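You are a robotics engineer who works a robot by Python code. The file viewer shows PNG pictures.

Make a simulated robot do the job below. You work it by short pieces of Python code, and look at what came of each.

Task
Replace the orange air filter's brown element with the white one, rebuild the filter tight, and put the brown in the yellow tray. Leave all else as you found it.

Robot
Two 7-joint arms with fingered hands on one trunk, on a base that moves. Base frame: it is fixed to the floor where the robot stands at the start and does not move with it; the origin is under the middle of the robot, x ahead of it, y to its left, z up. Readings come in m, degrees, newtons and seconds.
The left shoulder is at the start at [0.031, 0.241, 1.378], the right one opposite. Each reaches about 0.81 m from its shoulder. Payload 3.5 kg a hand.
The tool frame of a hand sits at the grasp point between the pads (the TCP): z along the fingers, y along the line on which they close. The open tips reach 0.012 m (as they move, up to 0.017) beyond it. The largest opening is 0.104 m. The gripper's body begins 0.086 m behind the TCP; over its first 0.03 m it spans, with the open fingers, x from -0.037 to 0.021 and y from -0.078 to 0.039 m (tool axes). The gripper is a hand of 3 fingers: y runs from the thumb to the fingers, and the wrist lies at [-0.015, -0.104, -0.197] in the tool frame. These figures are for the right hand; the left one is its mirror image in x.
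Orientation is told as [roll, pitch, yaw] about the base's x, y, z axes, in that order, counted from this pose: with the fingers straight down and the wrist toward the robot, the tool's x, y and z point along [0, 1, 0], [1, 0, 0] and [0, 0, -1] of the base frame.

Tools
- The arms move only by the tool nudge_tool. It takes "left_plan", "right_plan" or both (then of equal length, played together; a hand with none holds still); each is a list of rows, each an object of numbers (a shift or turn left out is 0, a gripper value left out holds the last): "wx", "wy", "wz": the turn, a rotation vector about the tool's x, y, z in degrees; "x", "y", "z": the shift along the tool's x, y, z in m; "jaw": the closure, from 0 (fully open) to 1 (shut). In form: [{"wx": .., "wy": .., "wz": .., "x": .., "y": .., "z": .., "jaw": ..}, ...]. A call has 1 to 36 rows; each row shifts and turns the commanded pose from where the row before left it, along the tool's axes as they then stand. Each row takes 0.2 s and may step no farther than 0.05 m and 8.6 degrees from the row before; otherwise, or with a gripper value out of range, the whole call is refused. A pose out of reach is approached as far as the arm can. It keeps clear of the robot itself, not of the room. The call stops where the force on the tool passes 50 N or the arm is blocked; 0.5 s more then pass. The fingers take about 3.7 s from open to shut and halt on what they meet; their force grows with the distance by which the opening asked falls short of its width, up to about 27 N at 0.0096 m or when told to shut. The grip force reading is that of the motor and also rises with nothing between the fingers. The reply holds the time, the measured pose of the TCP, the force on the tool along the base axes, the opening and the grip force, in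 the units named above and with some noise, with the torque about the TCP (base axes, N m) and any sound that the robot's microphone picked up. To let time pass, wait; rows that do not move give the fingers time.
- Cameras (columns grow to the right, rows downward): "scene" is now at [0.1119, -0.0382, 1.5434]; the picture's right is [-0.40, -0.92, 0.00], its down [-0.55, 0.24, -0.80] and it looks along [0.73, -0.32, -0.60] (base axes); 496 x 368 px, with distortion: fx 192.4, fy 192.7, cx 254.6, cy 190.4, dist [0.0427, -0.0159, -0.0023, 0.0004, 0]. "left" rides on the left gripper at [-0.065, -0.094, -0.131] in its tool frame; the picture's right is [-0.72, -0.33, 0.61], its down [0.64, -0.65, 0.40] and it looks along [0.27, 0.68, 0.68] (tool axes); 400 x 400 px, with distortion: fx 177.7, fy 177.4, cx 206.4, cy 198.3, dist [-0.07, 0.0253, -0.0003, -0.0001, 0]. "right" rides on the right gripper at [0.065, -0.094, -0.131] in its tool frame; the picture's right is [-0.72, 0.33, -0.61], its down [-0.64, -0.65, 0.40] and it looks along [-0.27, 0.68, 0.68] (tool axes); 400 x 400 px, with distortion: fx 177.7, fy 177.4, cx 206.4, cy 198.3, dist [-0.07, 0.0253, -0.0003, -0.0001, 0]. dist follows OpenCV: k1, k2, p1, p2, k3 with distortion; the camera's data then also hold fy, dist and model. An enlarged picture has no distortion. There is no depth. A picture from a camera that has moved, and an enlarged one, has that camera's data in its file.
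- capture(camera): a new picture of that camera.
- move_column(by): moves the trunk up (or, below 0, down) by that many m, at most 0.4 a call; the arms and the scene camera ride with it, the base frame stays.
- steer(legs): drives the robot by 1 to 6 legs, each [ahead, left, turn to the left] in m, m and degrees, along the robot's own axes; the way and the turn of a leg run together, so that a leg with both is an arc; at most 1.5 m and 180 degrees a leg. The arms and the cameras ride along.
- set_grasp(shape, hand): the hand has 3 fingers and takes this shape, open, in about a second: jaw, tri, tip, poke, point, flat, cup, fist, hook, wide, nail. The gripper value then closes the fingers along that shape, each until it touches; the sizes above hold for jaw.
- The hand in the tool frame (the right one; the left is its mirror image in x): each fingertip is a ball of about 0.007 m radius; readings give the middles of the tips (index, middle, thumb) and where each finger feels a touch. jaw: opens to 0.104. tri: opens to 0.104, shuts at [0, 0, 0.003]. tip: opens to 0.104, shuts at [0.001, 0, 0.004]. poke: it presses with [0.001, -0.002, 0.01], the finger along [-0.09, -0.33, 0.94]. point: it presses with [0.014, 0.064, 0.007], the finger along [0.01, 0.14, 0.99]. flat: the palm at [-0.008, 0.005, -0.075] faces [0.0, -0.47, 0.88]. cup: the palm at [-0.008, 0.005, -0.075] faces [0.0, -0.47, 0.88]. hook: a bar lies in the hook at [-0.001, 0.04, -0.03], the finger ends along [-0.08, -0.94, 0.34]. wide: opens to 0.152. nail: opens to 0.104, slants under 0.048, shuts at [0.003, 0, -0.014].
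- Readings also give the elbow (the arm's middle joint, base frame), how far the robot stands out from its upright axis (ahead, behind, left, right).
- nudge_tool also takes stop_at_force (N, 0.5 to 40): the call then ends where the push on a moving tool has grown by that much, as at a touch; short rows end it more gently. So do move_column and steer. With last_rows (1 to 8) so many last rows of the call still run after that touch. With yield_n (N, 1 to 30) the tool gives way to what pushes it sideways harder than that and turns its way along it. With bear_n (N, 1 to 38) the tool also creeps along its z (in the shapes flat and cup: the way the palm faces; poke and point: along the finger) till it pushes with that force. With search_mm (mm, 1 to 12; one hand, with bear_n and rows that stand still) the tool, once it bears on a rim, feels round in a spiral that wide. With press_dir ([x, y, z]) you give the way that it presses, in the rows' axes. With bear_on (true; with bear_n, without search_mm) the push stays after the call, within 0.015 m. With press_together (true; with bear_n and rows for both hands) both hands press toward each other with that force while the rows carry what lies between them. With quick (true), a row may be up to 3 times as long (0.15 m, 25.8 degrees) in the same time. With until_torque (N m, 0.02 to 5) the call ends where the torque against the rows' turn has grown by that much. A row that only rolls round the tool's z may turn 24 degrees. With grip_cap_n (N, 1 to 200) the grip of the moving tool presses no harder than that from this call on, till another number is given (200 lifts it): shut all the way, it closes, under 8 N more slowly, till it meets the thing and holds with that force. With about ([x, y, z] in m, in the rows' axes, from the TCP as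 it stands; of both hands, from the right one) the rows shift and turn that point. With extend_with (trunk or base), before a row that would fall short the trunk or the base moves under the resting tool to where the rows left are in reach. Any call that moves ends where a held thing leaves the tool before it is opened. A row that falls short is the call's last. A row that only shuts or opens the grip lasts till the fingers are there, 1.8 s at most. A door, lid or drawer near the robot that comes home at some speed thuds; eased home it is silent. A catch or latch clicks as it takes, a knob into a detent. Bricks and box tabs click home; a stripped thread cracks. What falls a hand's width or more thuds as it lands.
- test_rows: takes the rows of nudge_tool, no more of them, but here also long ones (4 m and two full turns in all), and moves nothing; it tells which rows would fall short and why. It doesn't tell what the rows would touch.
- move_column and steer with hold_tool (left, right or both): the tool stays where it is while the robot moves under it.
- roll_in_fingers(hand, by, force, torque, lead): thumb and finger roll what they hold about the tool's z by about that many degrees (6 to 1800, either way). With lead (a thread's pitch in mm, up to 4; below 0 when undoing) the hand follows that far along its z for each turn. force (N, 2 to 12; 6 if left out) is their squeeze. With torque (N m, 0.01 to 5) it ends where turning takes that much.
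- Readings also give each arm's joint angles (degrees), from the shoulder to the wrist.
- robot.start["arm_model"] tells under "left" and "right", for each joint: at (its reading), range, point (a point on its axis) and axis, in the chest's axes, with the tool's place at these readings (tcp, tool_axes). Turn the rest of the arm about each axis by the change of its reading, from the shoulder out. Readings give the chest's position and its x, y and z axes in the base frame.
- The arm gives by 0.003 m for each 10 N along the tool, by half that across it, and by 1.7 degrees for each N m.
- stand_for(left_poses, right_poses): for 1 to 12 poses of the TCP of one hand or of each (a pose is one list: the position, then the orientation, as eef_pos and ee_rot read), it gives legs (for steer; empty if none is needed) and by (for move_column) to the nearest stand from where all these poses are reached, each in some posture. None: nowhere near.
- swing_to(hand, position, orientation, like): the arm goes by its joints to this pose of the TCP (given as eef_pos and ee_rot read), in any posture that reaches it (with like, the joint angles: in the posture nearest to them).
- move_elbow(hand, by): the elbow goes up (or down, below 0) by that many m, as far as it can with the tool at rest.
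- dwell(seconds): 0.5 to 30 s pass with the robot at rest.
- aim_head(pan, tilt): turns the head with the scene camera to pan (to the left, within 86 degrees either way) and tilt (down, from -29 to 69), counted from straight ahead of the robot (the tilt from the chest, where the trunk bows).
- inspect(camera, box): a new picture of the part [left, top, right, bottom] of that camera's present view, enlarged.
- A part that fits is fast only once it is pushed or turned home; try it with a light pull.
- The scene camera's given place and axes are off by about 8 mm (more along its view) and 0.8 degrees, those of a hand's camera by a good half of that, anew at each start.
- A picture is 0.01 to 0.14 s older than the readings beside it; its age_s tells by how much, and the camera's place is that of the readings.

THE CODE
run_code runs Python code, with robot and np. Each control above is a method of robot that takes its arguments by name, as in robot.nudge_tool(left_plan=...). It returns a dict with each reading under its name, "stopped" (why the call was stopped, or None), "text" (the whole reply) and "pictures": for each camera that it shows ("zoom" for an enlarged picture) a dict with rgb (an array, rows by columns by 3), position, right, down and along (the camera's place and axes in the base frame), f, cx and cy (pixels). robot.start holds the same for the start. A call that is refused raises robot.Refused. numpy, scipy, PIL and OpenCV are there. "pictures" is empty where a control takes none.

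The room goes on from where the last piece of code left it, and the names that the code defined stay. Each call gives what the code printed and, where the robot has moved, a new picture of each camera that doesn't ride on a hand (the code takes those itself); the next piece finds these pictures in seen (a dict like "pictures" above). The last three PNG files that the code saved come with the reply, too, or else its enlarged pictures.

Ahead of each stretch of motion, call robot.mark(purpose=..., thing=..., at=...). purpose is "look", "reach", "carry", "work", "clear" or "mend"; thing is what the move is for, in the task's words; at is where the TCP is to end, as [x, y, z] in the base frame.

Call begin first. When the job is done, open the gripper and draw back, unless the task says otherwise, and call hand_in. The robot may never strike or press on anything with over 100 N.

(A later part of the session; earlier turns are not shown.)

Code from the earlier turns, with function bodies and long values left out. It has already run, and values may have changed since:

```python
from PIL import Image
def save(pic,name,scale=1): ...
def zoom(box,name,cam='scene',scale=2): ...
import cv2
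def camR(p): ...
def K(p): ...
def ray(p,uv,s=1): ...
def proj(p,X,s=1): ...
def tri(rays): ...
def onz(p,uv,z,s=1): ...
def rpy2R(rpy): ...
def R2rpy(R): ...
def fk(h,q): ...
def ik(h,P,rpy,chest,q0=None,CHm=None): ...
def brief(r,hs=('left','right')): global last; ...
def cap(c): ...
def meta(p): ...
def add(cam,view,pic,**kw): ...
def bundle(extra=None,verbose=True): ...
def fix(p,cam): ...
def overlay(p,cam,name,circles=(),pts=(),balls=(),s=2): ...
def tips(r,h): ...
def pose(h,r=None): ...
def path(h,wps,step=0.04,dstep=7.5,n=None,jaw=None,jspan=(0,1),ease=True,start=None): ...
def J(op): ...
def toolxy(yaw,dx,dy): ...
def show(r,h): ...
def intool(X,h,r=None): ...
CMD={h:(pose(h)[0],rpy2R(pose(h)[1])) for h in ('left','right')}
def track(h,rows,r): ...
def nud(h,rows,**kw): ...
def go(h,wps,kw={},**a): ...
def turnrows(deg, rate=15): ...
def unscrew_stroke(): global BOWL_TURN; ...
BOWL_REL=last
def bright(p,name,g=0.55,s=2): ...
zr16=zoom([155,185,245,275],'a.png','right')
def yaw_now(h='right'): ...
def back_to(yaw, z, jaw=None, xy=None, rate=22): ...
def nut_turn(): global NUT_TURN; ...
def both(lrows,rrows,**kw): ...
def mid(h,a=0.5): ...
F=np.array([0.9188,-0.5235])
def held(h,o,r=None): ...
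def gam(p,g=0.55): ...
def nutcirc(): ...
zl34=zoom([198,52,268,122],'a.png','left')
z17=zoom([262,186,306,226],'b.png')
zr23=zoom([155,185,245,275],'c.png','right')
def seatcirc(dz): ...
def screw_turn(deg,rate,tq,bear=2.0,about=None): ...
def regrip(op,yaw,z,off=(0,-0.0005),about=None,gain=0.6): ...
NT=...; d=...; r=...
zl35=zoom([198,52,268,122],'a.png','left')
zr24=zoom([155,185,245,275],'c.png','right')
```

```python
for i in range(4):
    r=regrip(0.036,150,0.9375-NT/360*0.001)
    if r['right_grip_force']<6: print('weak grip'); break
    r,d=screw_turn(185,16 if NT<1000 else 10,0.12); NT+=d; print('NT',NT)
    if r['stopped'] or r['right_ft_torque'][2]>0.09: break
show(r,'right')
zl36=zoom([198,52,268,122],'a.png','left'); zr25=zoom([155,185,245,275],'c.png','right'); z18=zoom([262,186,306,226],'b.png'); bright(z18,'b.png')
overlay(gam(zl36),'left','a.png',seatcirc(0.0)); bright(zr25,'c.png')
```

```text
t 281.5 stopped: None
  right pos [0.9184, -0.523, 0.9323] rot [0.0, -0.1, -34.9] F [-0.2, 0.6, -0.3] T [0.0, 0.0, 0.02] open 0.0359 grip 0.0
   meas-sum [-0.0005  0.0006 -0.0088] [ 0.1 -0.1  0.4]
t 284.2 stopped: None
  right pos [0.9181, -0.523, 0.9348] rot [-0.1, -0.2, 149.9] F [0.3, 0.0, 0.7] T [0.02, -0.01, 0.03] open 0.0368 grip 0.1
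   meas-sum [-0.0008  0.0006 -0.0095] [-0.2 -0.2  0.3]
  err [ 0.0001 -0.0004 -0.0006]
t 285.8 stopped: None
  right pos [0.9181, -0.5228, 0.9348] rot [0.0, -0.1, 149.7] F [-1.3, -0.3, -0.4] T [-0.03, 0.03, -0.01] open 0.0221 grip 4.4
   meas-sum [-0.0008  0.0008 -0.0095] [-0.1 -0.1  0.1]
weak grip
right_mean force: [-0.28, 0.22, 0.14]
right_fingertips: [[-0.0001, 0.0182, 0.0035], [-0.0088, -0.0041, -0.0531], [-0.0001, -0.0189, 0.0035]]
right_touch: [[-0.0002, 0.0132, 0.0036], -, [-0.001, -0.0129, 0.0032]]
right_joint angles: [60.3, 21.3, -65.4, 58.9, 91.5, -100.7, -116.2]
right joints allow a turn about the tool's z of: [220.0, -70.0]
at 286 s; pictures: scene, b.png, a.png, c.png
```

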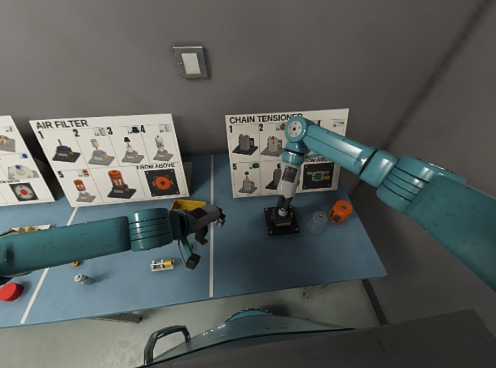

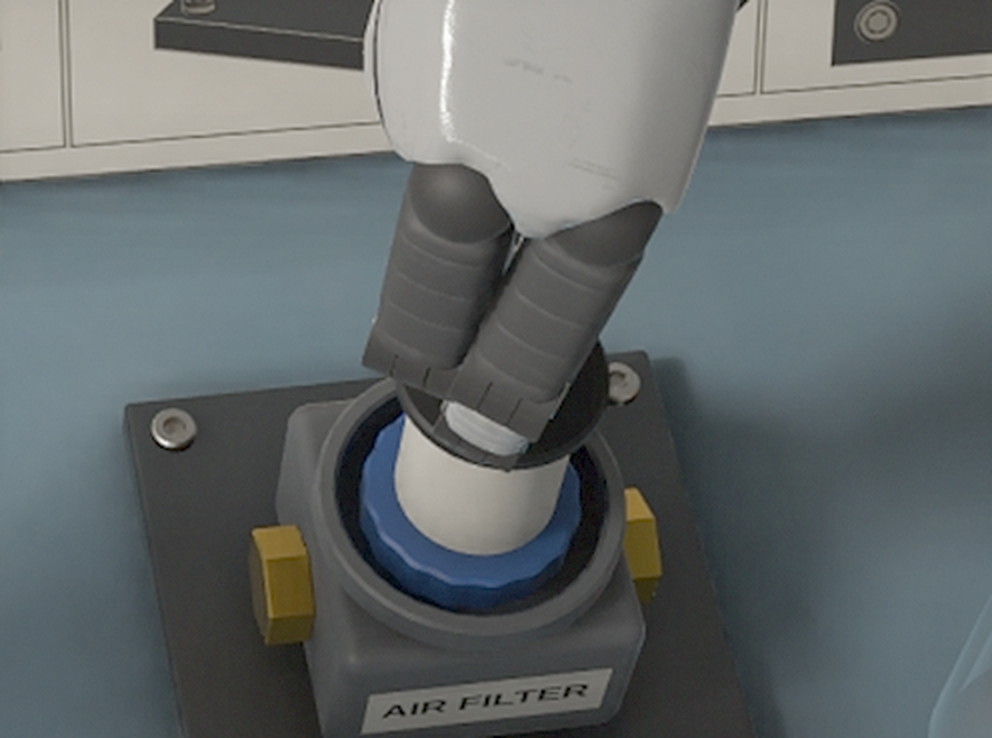

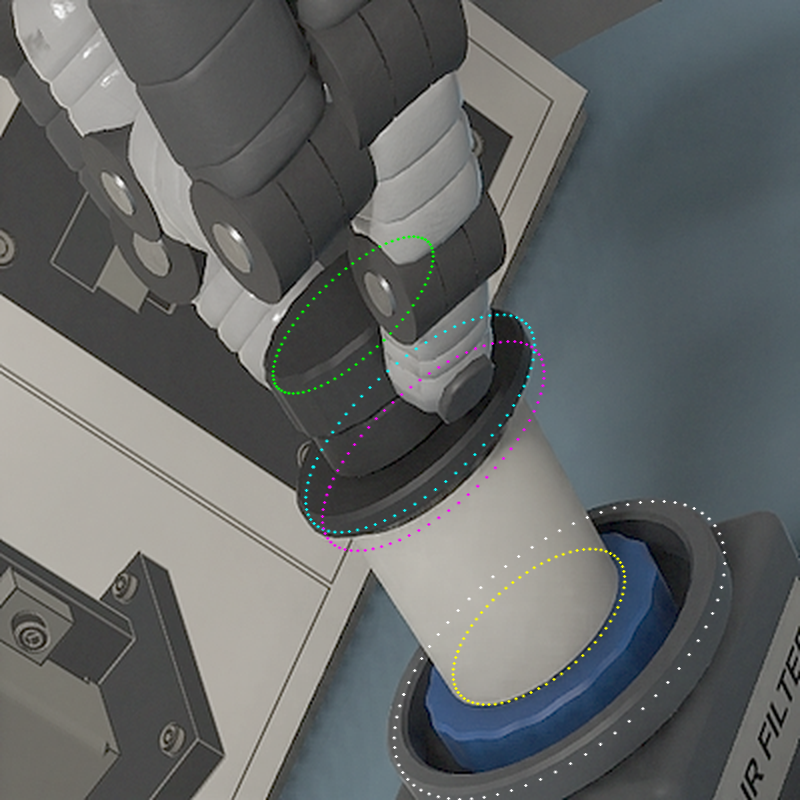

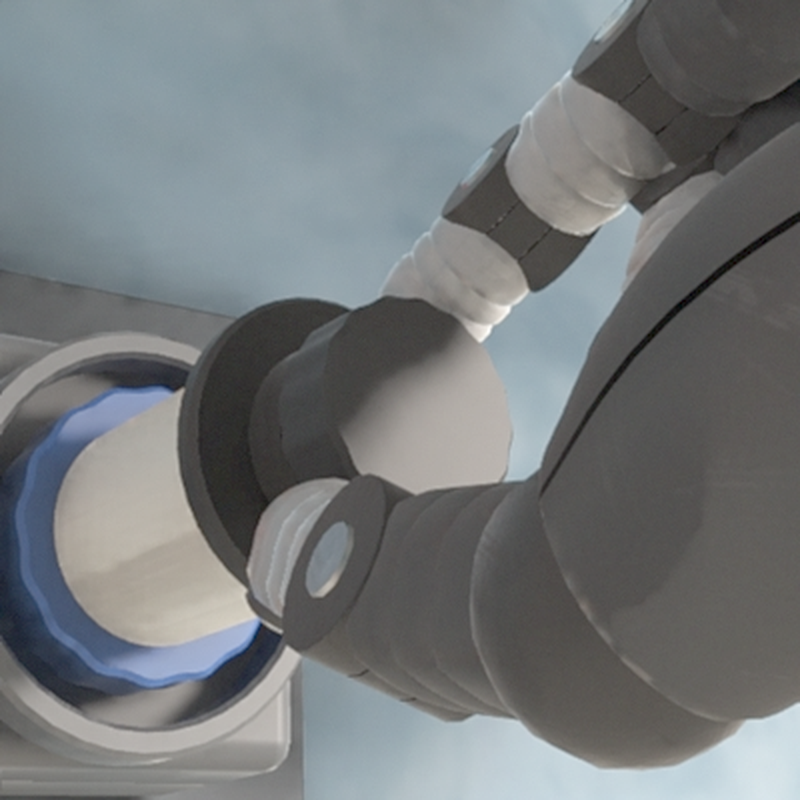

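```python
for i in range(4):
    if i: r=regrip(0.036,150,0.9375-NT/360*0.001)
    if r['right_grip_force']<2: print('weak grip'); break
    r,d=screw_turn(185,16 if NT<1000 else 10,0.12); NT+=d; print('NT',NT)
    if r['stopped'] or r['right_ft_torque'][2]>0.09: break
show(r,'right')
zl36=zoom([198,52,268,122],'a.png','left'); zr25=zoom([155,185,245,275],'c.png','right'); z18=zoom([262,186,306,226],'b.png'); bright(z18,'b.png')
overlay(gam(zl36),'left','a.png',seatcirc(0.0)); bright(zr25,'c.png')
```

```text
t 288.8 stopped: None
  right pos [0.9172, -0.5241, 0.9341] rot [0.4, -0.1, -35.3] F [-1.1, 0.3, 3.4] T [0.03, -0.02, 0.01] open 0.0206 grip 10.7
   meas-sum [-0.0017 -0.0005 -0.0102] [ 0.5 -0.1  0.1]
turned 185.0 dz -0.0006999999999999229
NT 925.2
t 290.1 stopped: None
  right pos [0.9186, -0.5235, 0.932] rot [0.3, 0.2, -35.1] F [0.2, -0.5, 0.8] T [0.0, -0.01, -0.02] open 0.0361 grip 0.1
   meas-sum [-0.0003  0.0001 -0.0123] [0.4 0.2 0.3]
t 292.8 stopped: None
  right pos [0.9186, -0.5237, 0.9372] rot [0.0, 0.0, 149.9] F [-0.5, -0.4, -0.8] T [0.01, 0.01, -0.02] open 0.0355 grip 0.0
   meas-sum [-0.0003 -0.0001 -0.01  ] [-0.1  0.   0.2]
  err [-0.0003  0.0004  0.0023]
t 294.4 stopped: None
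  right pos [0.9182, -0.5212, 0.9346] rot [0.0, -0.1, 149.7] F [-0.2, 1.4, 0.0] T [0.01, 0.01, -0.02] open 0.0216 grip 10.4
   meas-sum [-0.0006  0.0021 -0.0112] [-0.1 -0.1  0. ]
t 297.4 stopped: None
  right pos [0.9197, -0.524, 0.9334] rot [0.1, -0.1, -35.4] F [-1.4, -1.6, 2.5] T [0.02, 0.0, 0.05] open 0.0205 grip 9.7
   meas-sum [ 0.0009 -0.0007 -0.0124] [ 0.2 -0.1 -0.1]
turned 185.1 dz -0.0011999999999999789
NT 1110.3
t 298.7 stopped: None
  right pos [0.9191, -0.5228, 0.9307] rot [-0.2, 0.2, -35.2] F [-0.2, -0.9, 0.7] T [-0.01, 0.0, 0.01] open 0.0351 grip 0.1
   meas-sum [ 0.0003  0.0005 -0.0151] [-0.1  0.2  0.1]
t 301.2 stopped: None
  right pos [0.9196, -0.5227, 0.9358] rot [0.0, -0.1, 150.0] F [0.6, -0.5, -1.1] T [0.01, 0.0, 0.03] open 0.0358 grip 0.0
   meas-sum [ 0.0008  0.0006 -0.0137] [-0.1 -0.1  0.1]
  err [0.0011 0.0008 0.0014]
t 302.7 stopped: None
  right pos [0.9165, -0.5232, 0.9356] rot [0.0, -0.1, 149.8] F [0.0, 0.8, 0.4] T [0.03, -0.02, -0.01] open 0.0203 grip 5.0
   meas-sum [-0.0015  0.0004 -0.0131] [-0.1 -0.1 -0.1]
t 307.2 stopped: None
  right pos [0.9183, -0.5236, 0.9337] rot [-0.1, 0.0, -35.4] F [1.4, -0.1, 2.6] T [0.0, -0.02, 0.03] open 0.0216 grip 9.7
   meas-sum [ 0.0003  0.     -0.015 ] [-0.   0.  -0.3]
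turned 185.20000000000002 dz -0.0019000000000000128
NT 1295.5
t 308.7 stopped: None
  right pos [0.9192, -0.5239, 0.9318] rot [-0.2, 0.1, -35.1] F [-0.1, 0.0, 0.8] T [0.01, -0.03, -0.02] open 0.0365 grip 0.0
   meas-sum [ 0.0012 -0.0003 -0.0169] [-0.1  0.1 -0. ]
t 311.3 stopped: None
  right pos [0.9187, -0.5238, 0.9355] rot [-0.2, -0.3, 150.0] F [-0.2, 0.5, -0.1] T [0.02, -0.01, 0.05] open 0.0369 grip 0.0
   meas-sum [ 0.0007 -0.0002 -0.0153] [-0.3 -0.3  0. ]
  err [-0.0003  0.0006  0.0016]
t 312.8 stopped: None
  right pos [0.9176, -0.5226, 0.9319] rot [0.0, 0.0, 149.8] F [-1.3, 0.1, 0.4] T [0.06, 0.04, 0.01] open 0.0205 grip 10.1
   meas-sum [-0.0002  0.0007 -0.018 ] [-0.1  0.  -0.2]
t 317.2 stopped: None
  right pos [0.9181, -0.5234, 0.9323] rot [0.5, -0.1, -34.8] F [1.4, 0.8, 1.3] T [-0.01, 0.0, 0.05] open 0.0195 grip 9.7
   meas-sum [ 0.0003 -0.0001 -0.0176] [ 0.6 -0.1  0.2]
turned 184.60000000000002 dz 0.00040000000000006697
NT 1480.1
right_fingertips: [[0.0004, 0.0168, 0.0042], [-0.008, -0.0025, -0.0592], [0.0002, -0.0187, 0.0037]]
right_touch: [[0.0016, 0.0125, 0.0038], -, [-0.0004, -0.0128, 0.0035]]
right_joint angles: [19.9, 14.4, -39.7, 109.6, -13.8, -101.7, 69.2]
right joints allow a turn about the tool's z of: [40.0, -260.0]
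at 317 s; pictures: scene, b.png, a.png, c.png
```

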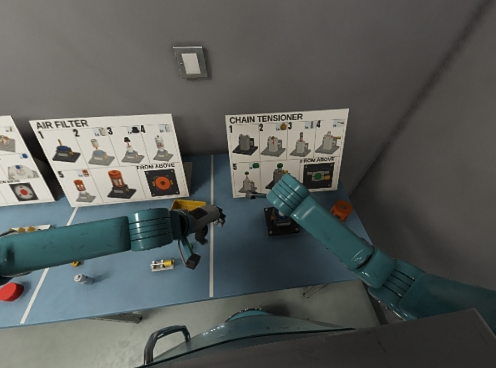

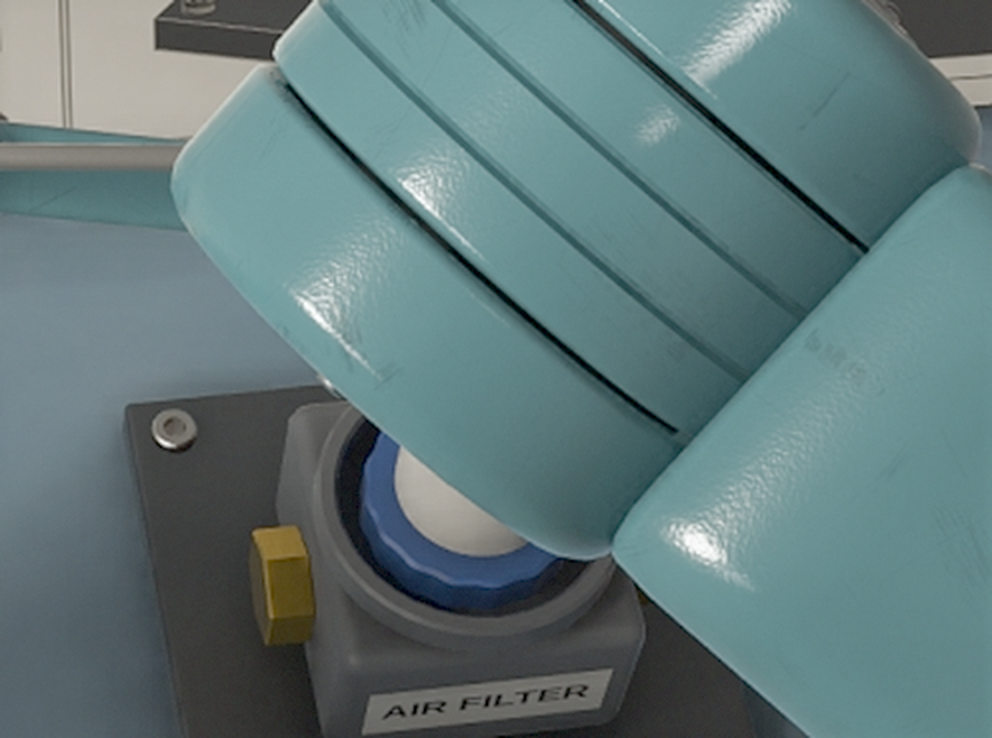

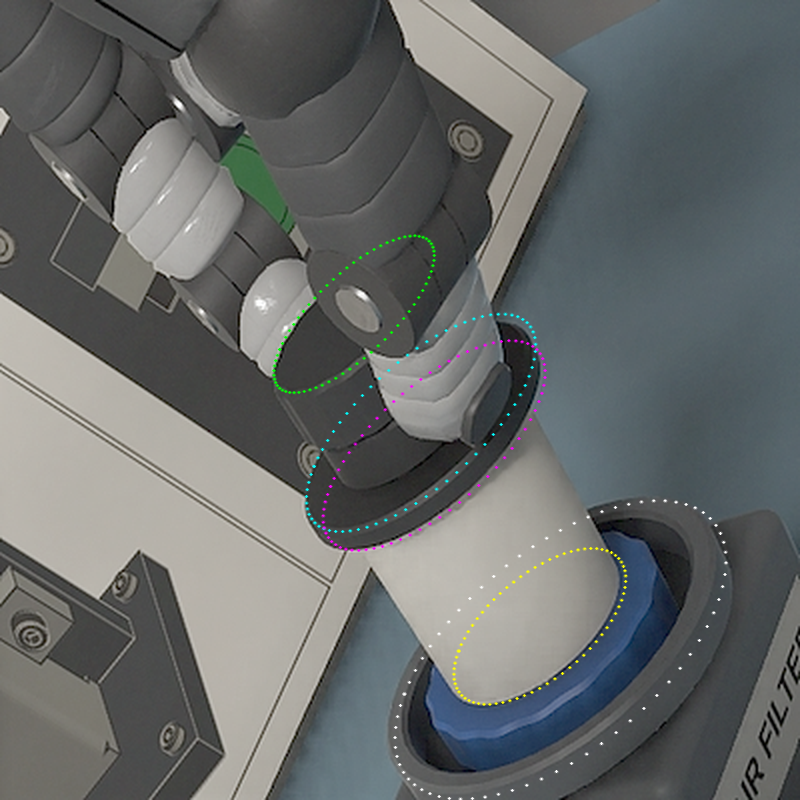

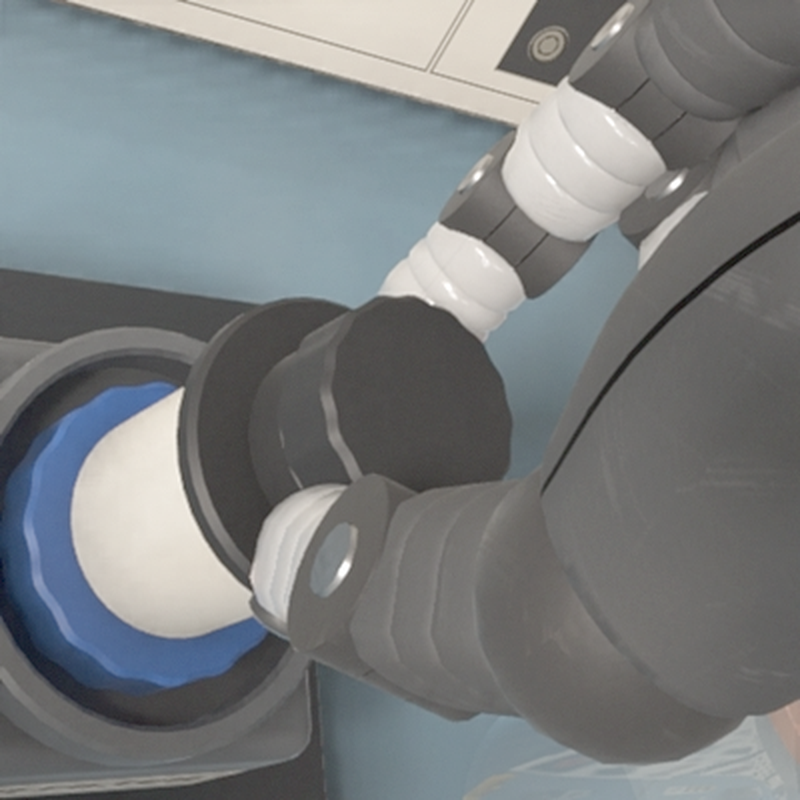

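```python
r,d=screw_turn(20,4,0.14); NT+=d; print('NT',NT); show(r,'right')
zr26=zoom([155,185,245,275],'c.png','right'); bright(zr26,'c.png')
```

```text
t 318.7 stopped: None
  right pos [0.9181, -0.5231, 0.9322] rot [0.1, 0.1, -54.6] F [3.5, 0.1, 2.0] T [0.0, -0.03, 0.08] open 0.0193 grip 9.8
   meas-sum [ 0.0003  0.0002 -0.0177] [0.2 0.1 0.4]
turned 19.800000000000004 dz -9.999999999998899e-05
NT 1499.8999999999999
right_fingertips: [[0.0008, 0.0171, 0.0041], [-0.008, -0.0025, -0.0592], [-0.0016, -0.0185, 0.0028]]
right_touch: [[0.0003, 0.0125, 0.0041], -, [-0.0019, -0.0139, 0.0035]]
right_joint angles: [21.6, 5.8, -37.4, 102.0, -22.8, -111.3, 80.2]
right joints allow a turn about the tool's z of: [10.0, -280.0]
at 319 s; pictures: scene, c.png
```

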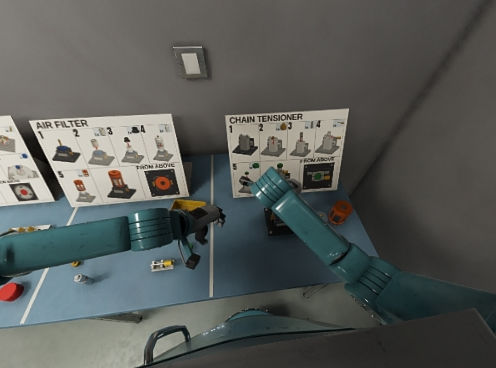

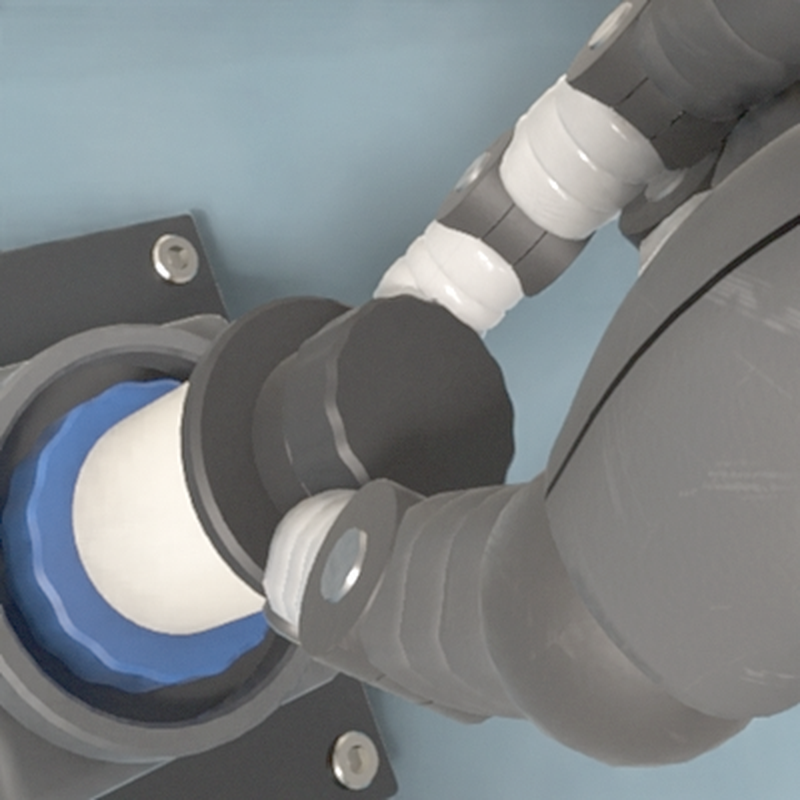

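```python
nud('right',[{'jaw':J(0.036)}])
nud('right',back_to(70,0.9325))
print(intool([*F,0.933],'right'))
r=nud('right',[{'jaw':1.0},{'x':0.0}],grip_cap_n=18)
zr27=zoom([155,185,245,275],'a.png','right'); bright(zr27,'a.png'); zl37=zoom([198,52,268,122],'c.png','left')
r,d=screw_turn(50,3.5,0.18); NT+=d; print('NT',NT); show(r,'right')
zr28=zoom([155,185,245,275],'b.png','right'); bright(zr28,'b.png'); zl38=zoom([198,52,268,122],'c.png','left'); overlay(gam(zl38),'left','c.png',seatcirc(0.0))
```

```text
t 320.9 stopped: None
  right pos [0.9183, -0.5231, 0.9324] rot [0.1, 0.1, -54.6] F [0.2, -1.7, 0.0] T [-0.04, 0.02, -0.02] open 0.034 grip 0.1
   meas-sum [ 0.0005  0.0002 -0.0175] [0.2 0.1 0.4]
t 323.1 stopped: None
  right pos [0.9188, -0.5224, 0.931] rot [-0.2, 0.0, 69.9] F [-0.6, 0.1, 0.4] T [-0.01, 0.02, 0.0] open 0.0341 grip 0.0
   meas-sum [ 0.001   0.0009 -0.019 ] [-0.2 -0.1  0.3]
[-0.0004 -0.001  -0.002 ]
t 324.7 stopped: None
  right pos [0.9195, -0.5222, 0.9299] rot [0.0, 0.1, 69.6] F [1.0, 0.3, -0.6] T [-0.03, 0.0, -0.05] open 0.0189 grip 18.4
   meas-sum [ 0.0017  0.0011 -0.0201] [-0.  0. -0.]
t 327.6 stopped: stopped in row 9 (right hand): the torque grew by the amount asked; the commanded pose is now the measured one
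  right pos [0.9172, -0.5216, 0.9297] rot [0.3, -0.1, 46.7] F [-0.2, 1.3, 0.1] T [-0.02, -0.01, 0.15] open 0.0185 grip 18.1
   meas-sum [0. 0. 0.] [-0.  0.  0.]
turned 22.89999999999999 dz -0.00019999999999997797
NT 1522.8
right_fingertips: [[0.0, 0.0151, 0.0044], [-0.0089, -0.0012, -0.0596], [-0.0026, -0.0173, 0.0014]]
right_touch: [[-0.0002, 0.0121, 0.0037], -, [-0.0032, -0.0137, 0.0026]]
right_joint angles: [30.3, 42.3, -46.7, 107.0, 49.8, -57.3, -2.0]
right joints allow a turn about the tool's z of: [120.0, -180.0]
stopped in row 9 (right hand): the torque grew by the amount asked; the commanded pose is now the measured one
at 328 s; pictures: scene, a.png, b.png, c.png
```

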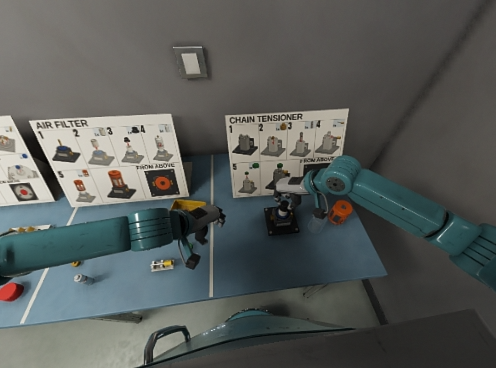

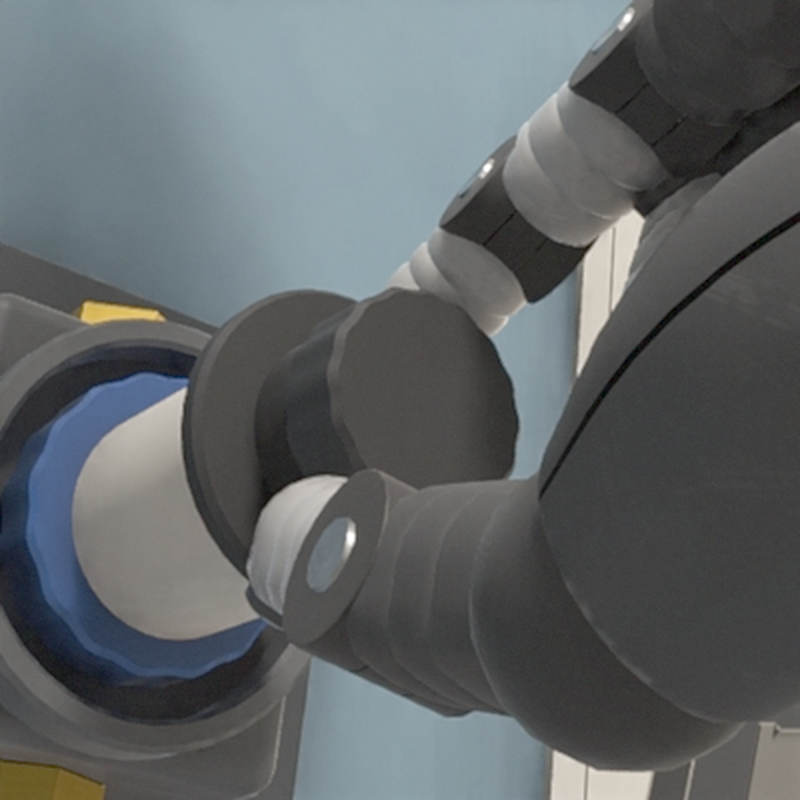

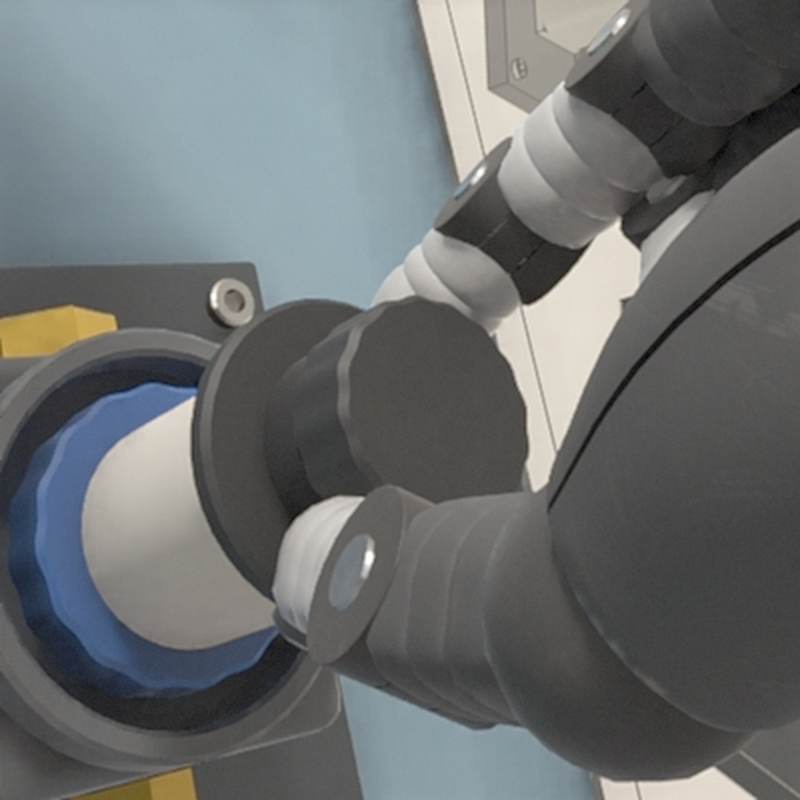

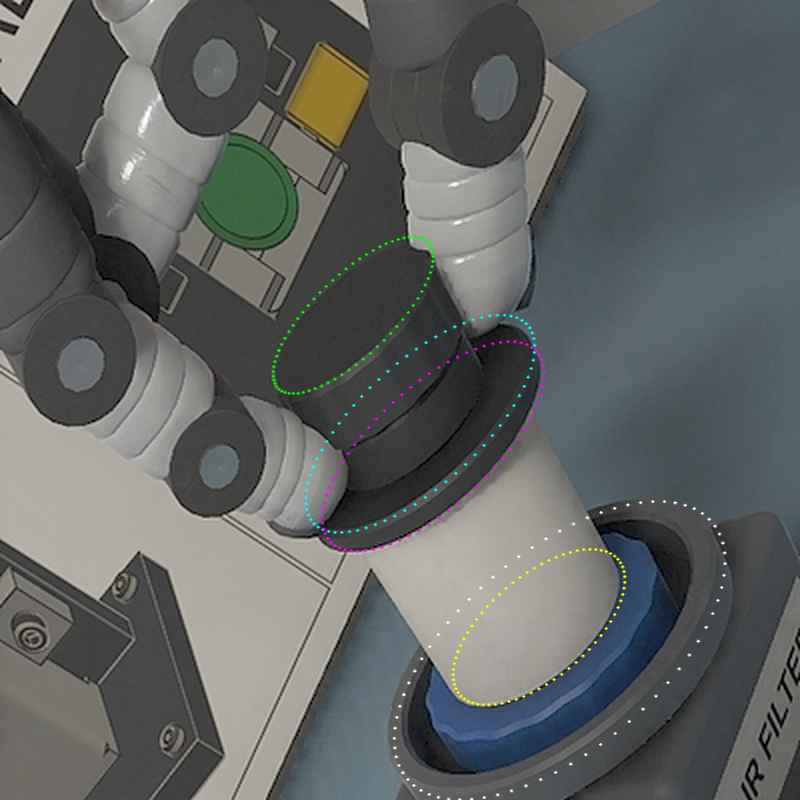

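```python
def rect(p,cam,z,half=0.017,n=400):
    q=fix(p,cam); g=np.linspace(-half,half,n); X,Y=np.meshgrid(-g,-g,indexing='ij')
    uv=proj(q,np.c_[F[0]+X.ravel(),F[1]+Y.ravel(),np.full(n*n,z)]).astype(np.float32)
    return cv2.remap((255*(np.asarray(p['rgb'])/255.)**0.5).astype(np.uint8),uv[:,0].reshape(n,n),uv[:,1].reshape(n,n),cv2.INTER_CUBIC)
ims=[rect(p,'right',0.9355) for p in (zr16,zr25,zr26,zr27,zr28)]
ims.append(np.zeros_like(ims[0]))
Image.fromarray(np.vstack([np.hstack(ims[:3]),np.hstack(ims[3:])])).save('a.png')
def crop(p): return cv2.resize(np.clip(np.asarray(p['rgb'])[100:290,110:300].astype(float)*4,0,255).astype(np.uint8),None,fx=3,fy=3,interpolation=cv2.INTER_CUBIC)
Image.fromarray(np.hstack([crop(zl37),crop(zl38)])).save('b.png')
```

```text
at 328 s; pictures: a.png, b.png
```

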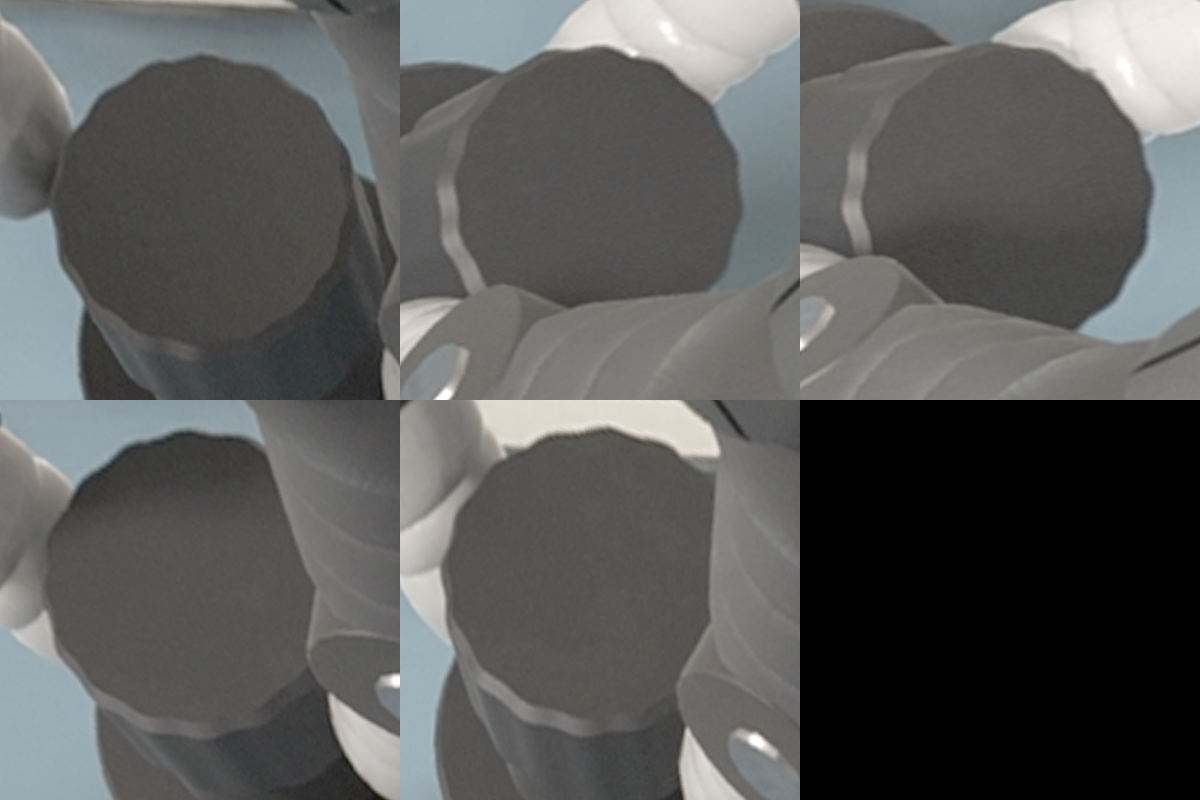

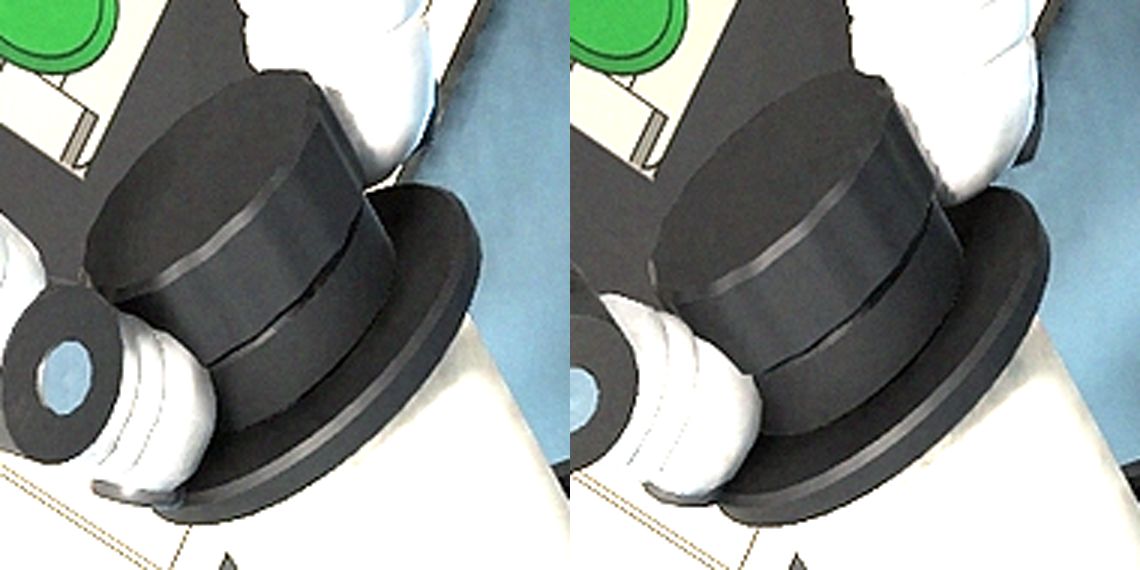

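```python
r=nud('right',[{'wz':2.0}]*7+[{'x':0.0}]*2,until_torque=0.10); show(r,'right')
zr29=zoom([155,185,245,275],'b.png','right'); bright(zr29,'b.png')
Image.fromarray(np.hstack([rect(p,'right',0.9355) for p in (zr16,zr28,zr29)])).save('a.png')
```

```text
t 329.3 stopped: stopped in row 7 (right hand): the torque grew by the amount asked; the commanded pose is now the measured one
  right pos [0.9199, -0.5234, 0.9296] rot [0.0, 0.0, 36.6] F [1.6, -1.4, 0.8] T [-0.01, 0.01, 0.27] open 0.0189 grip 18.2
   meas-sum [0. 0. 0.] [0. 0. 0.]
right_fingertips: [[0.0017, 0.0159, 0.0045], [-0.0089, -0.0012, -0.0596], [-0.0005, -0.0192, 0.0033]]
right_touch: [[0.002, 0.0122, 0.0036], -, [0.0, -0.0139, 0.0023]]
right_joint angles: [27.3, 40.7, -44.7, 110.1, 39.1, -60.5, 11.1]
right joints allow a turn about the tool's z of: [110.0, -190.0]
stopped in row 7 (right hand): the torque grew by the amount asked; the commanded pose is now the measured one
at 329 s; pictures: scene, b.png, a.png
```

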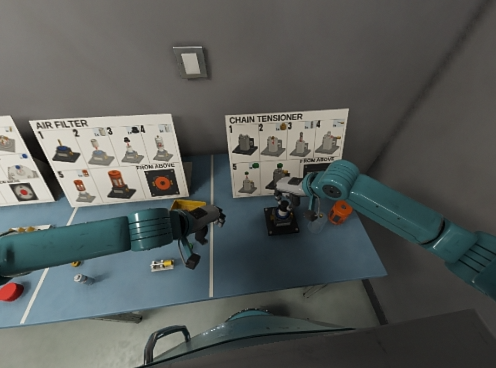

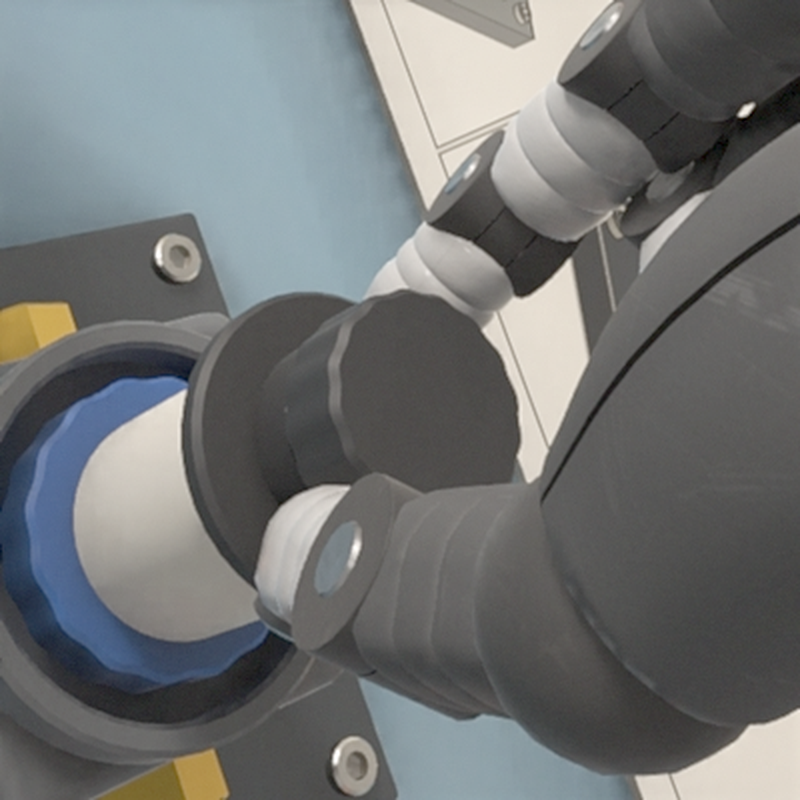

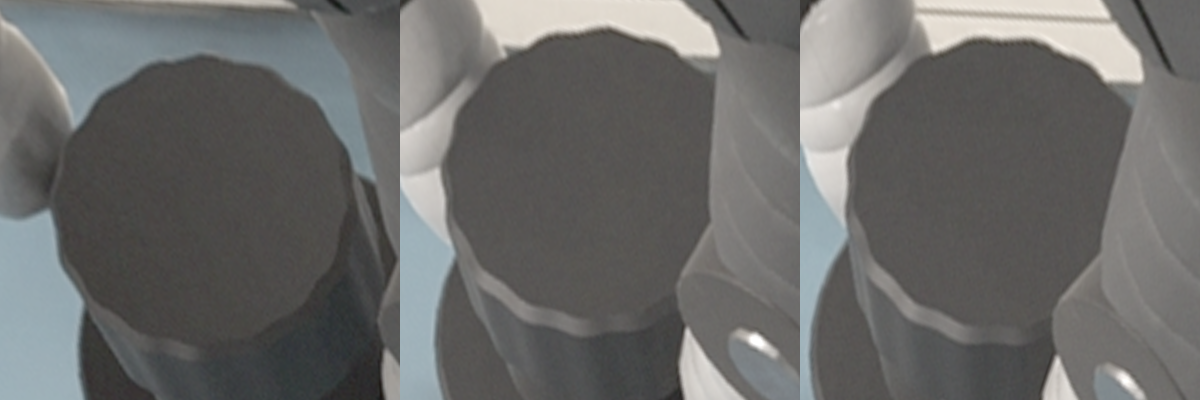

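```python
robot.mark(purpose='clear',thing="air filter's black nut",at=[0.918,-0.526,0.96])
r=nud('right',[{'jaw':J(0.046)}])
CMD['right']=(pose('right')[0],rpy2R(pose('right')[1]))
B=held('right',[-0.001,-0.001,0],BOWL_REL)[:2]; PB=B+toolxy(36,0.0012,0); print(B)
robot.mark(purpose='reach',thing="air filter's clear bowl",at=[PB[0],PB[1],0.882])
p,e=pose('right')
r=go('right',[[p[0]-0.001,p[1]-0.002,0.958,36],[0.893,-0.59,0.962,36],[PB[0],PB[1],0.935,36]],step=0.035,jaw=J(0.08),jspan=(0.25,1))
r=robot.set_grasp(shape='jaw',hand='right'); brief(r,['right'])
zr30=zoom([110,170,270,330],'a.png','right')
overlay(zr30,'right','a.png',[([*B,0.819],0.0245),([*B,0.893],0.0245),([*B,0.912],0.004)])
z19=zoom([262,192,306,232],'b.png'); zl39=zoom([198,52,268,122],'c.png','left'); bright(zl39,'c.png')
```

```text
t 330.8 stopped: None
  right pos [0.9183, -0.522, 0.93] rot [0.1, 0.0, 36.3] F [-0.6, 0.2, 0.5] T [0.0, 0.04, 0.01] open 0.0463 grip 0.1
   meas-sum [-0.0016  0.0014  0.0004] [ 0.1  0.  -0.3]
[ 0.8748 -0.6365]
t 332.6 stopped: None
  right pos [0.8754, -0.6355, 0.9356] rot [-0.1, -0.1, 35.8] F [0.3, -0.1, -0.6] T [0.02, -0.03, 0.01] open 0.0779 grip 0.1
   meas-sum [0.0013 0.0001 0.0006] [-0.1 -0.1 -0.2]
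t 333.5 stopped: None
  right pos [0.8743, -0.6352, 0.9356] rot [-0.1, 0.0, 35.8] F [0.0, 0.5, -0.1] T [0.0, 0.01, 0.01] open 0.0953 grip 0.1
at 334 s; pictures: scene, a.png, b.png, c.png
```

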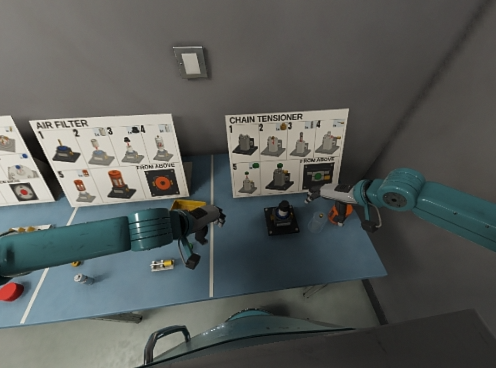

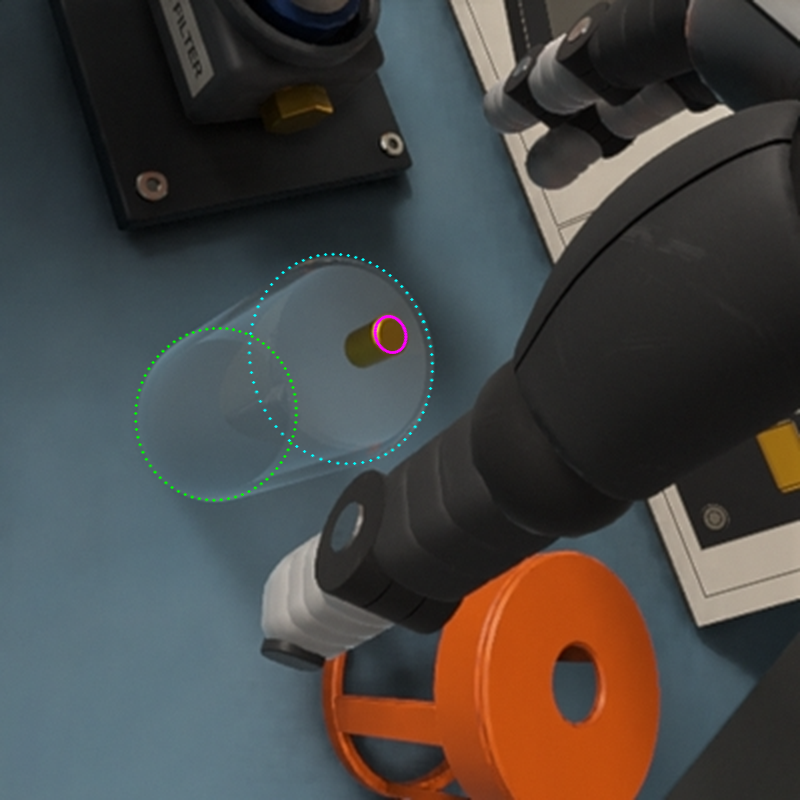

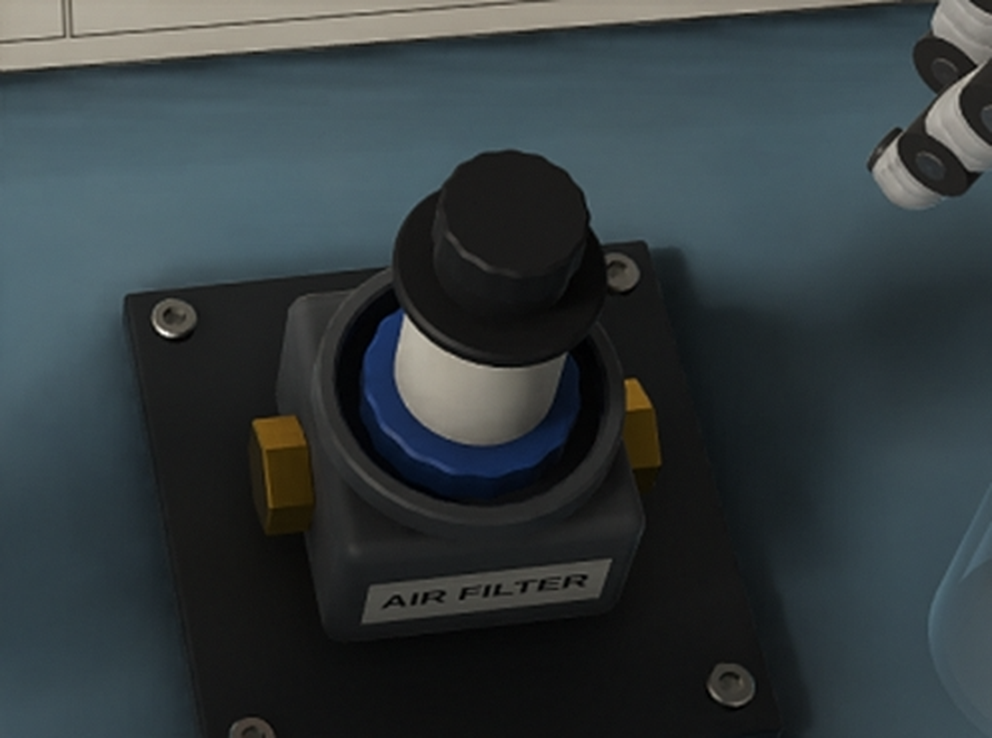

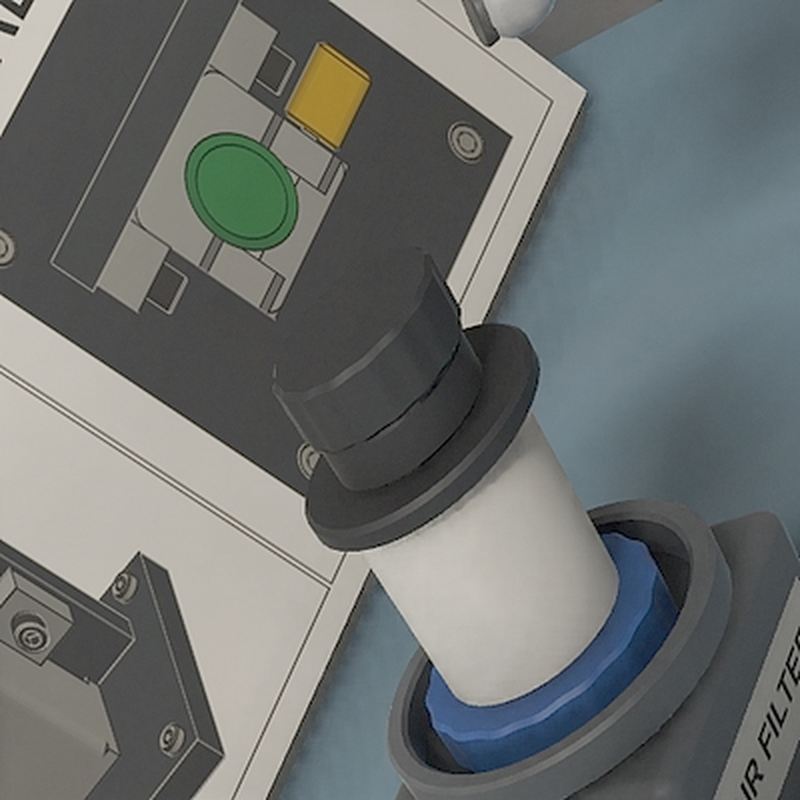

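```python
r=go('right',[[PB[0],PB[1],0.8825,36]],step=0.02,jaw=J(0.07),start=mid('right'))
r=nud('right',[{'jaw':1.0},{'x':0.0}],grip_cap_n=15); show(r,'right'); GRIP_B2=r
zr31=zoom([130,170,270,310],'c.png','right')
BO=intool([*B,0.819],'right'); print(BO)
if r['right_opening']>0.03 and r['right_grip_force']>8:
    PF=F-toolxy(150,BO[0],BO[1])
    robot.mark(purpose='carry',thing="air filter's clear bowl",at=[PF[0],PF[1],0.936])
    r=go('right',[[PB[0]+0.001,PB[1]+0.001,0.925,45],[0.885,-0.615,1.005,95],[PF[0],PF[1],1.014,150]],dstep=8.2,start=mid('right'))
    zr32=zoom([110,170,270,330],'a.png','right'); zl40=zoom([168,22,268,122],'b.png','left')
```

```text
t 335.1 stopped: None
  right pos [0.8739, -0.6362, 0.8825] rot [-0.1, 0.0, 35.8] F [0.5, -0.6, 0.5] T [-0.02, 0.01, -0.02] open 0.0715 grip 0.1
   meas-sum [-0.0001 -0.0005  0.0003] [-0.1  0.  -0.3]
t 337.3 stopped: None
  right pos [0.8739, -0.6361, 0.8828] rot [-0.1, -0.1, 35.8] F [0.3, 0.0, 1.5] T [0.03, -0.05, 0.01] open 0.038 grip 14.8
   meas-sum [-0.0001 -0.0004  0.0006] [-0.1 -0.1 -0.3]
right_mean force: [0.03, 0.17, 0.11]
right_fingertips: [[0.0052, 0.0253, 0.0031], [-0.0122, 0.0239, 0.0036], [0.0001, -0.0317, 0.003]]
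right_touch: [[0.0044, 0.022, 0.0041], [-0.0105, 0.0184, 0.0042], [0.0001, -0.0261, 0.0029]]
right_joint angles: [12.5, 58.4, -39.3, 108.5, 50.1, -40.3, 0.8]
right joints allow a turn about the tool's z of: [140.0, -190.0]
[-0.0008  0.0004  0.0638]
t 340.9 stopped: None
  right pos [0.9193, -0.524, 1.0141] rot [0.1, 0.0, 150.1] F [-0.3, 0.3, 0.0] T [0.01, 0.02, 0.02] open 0.0376 grip 15.1
   meas-sum [0.0006 0.0001 0.0004] [ 0.1  0.1 -0.1]
at 341 s; pictures: scene, c.png, a.png, b.png
```

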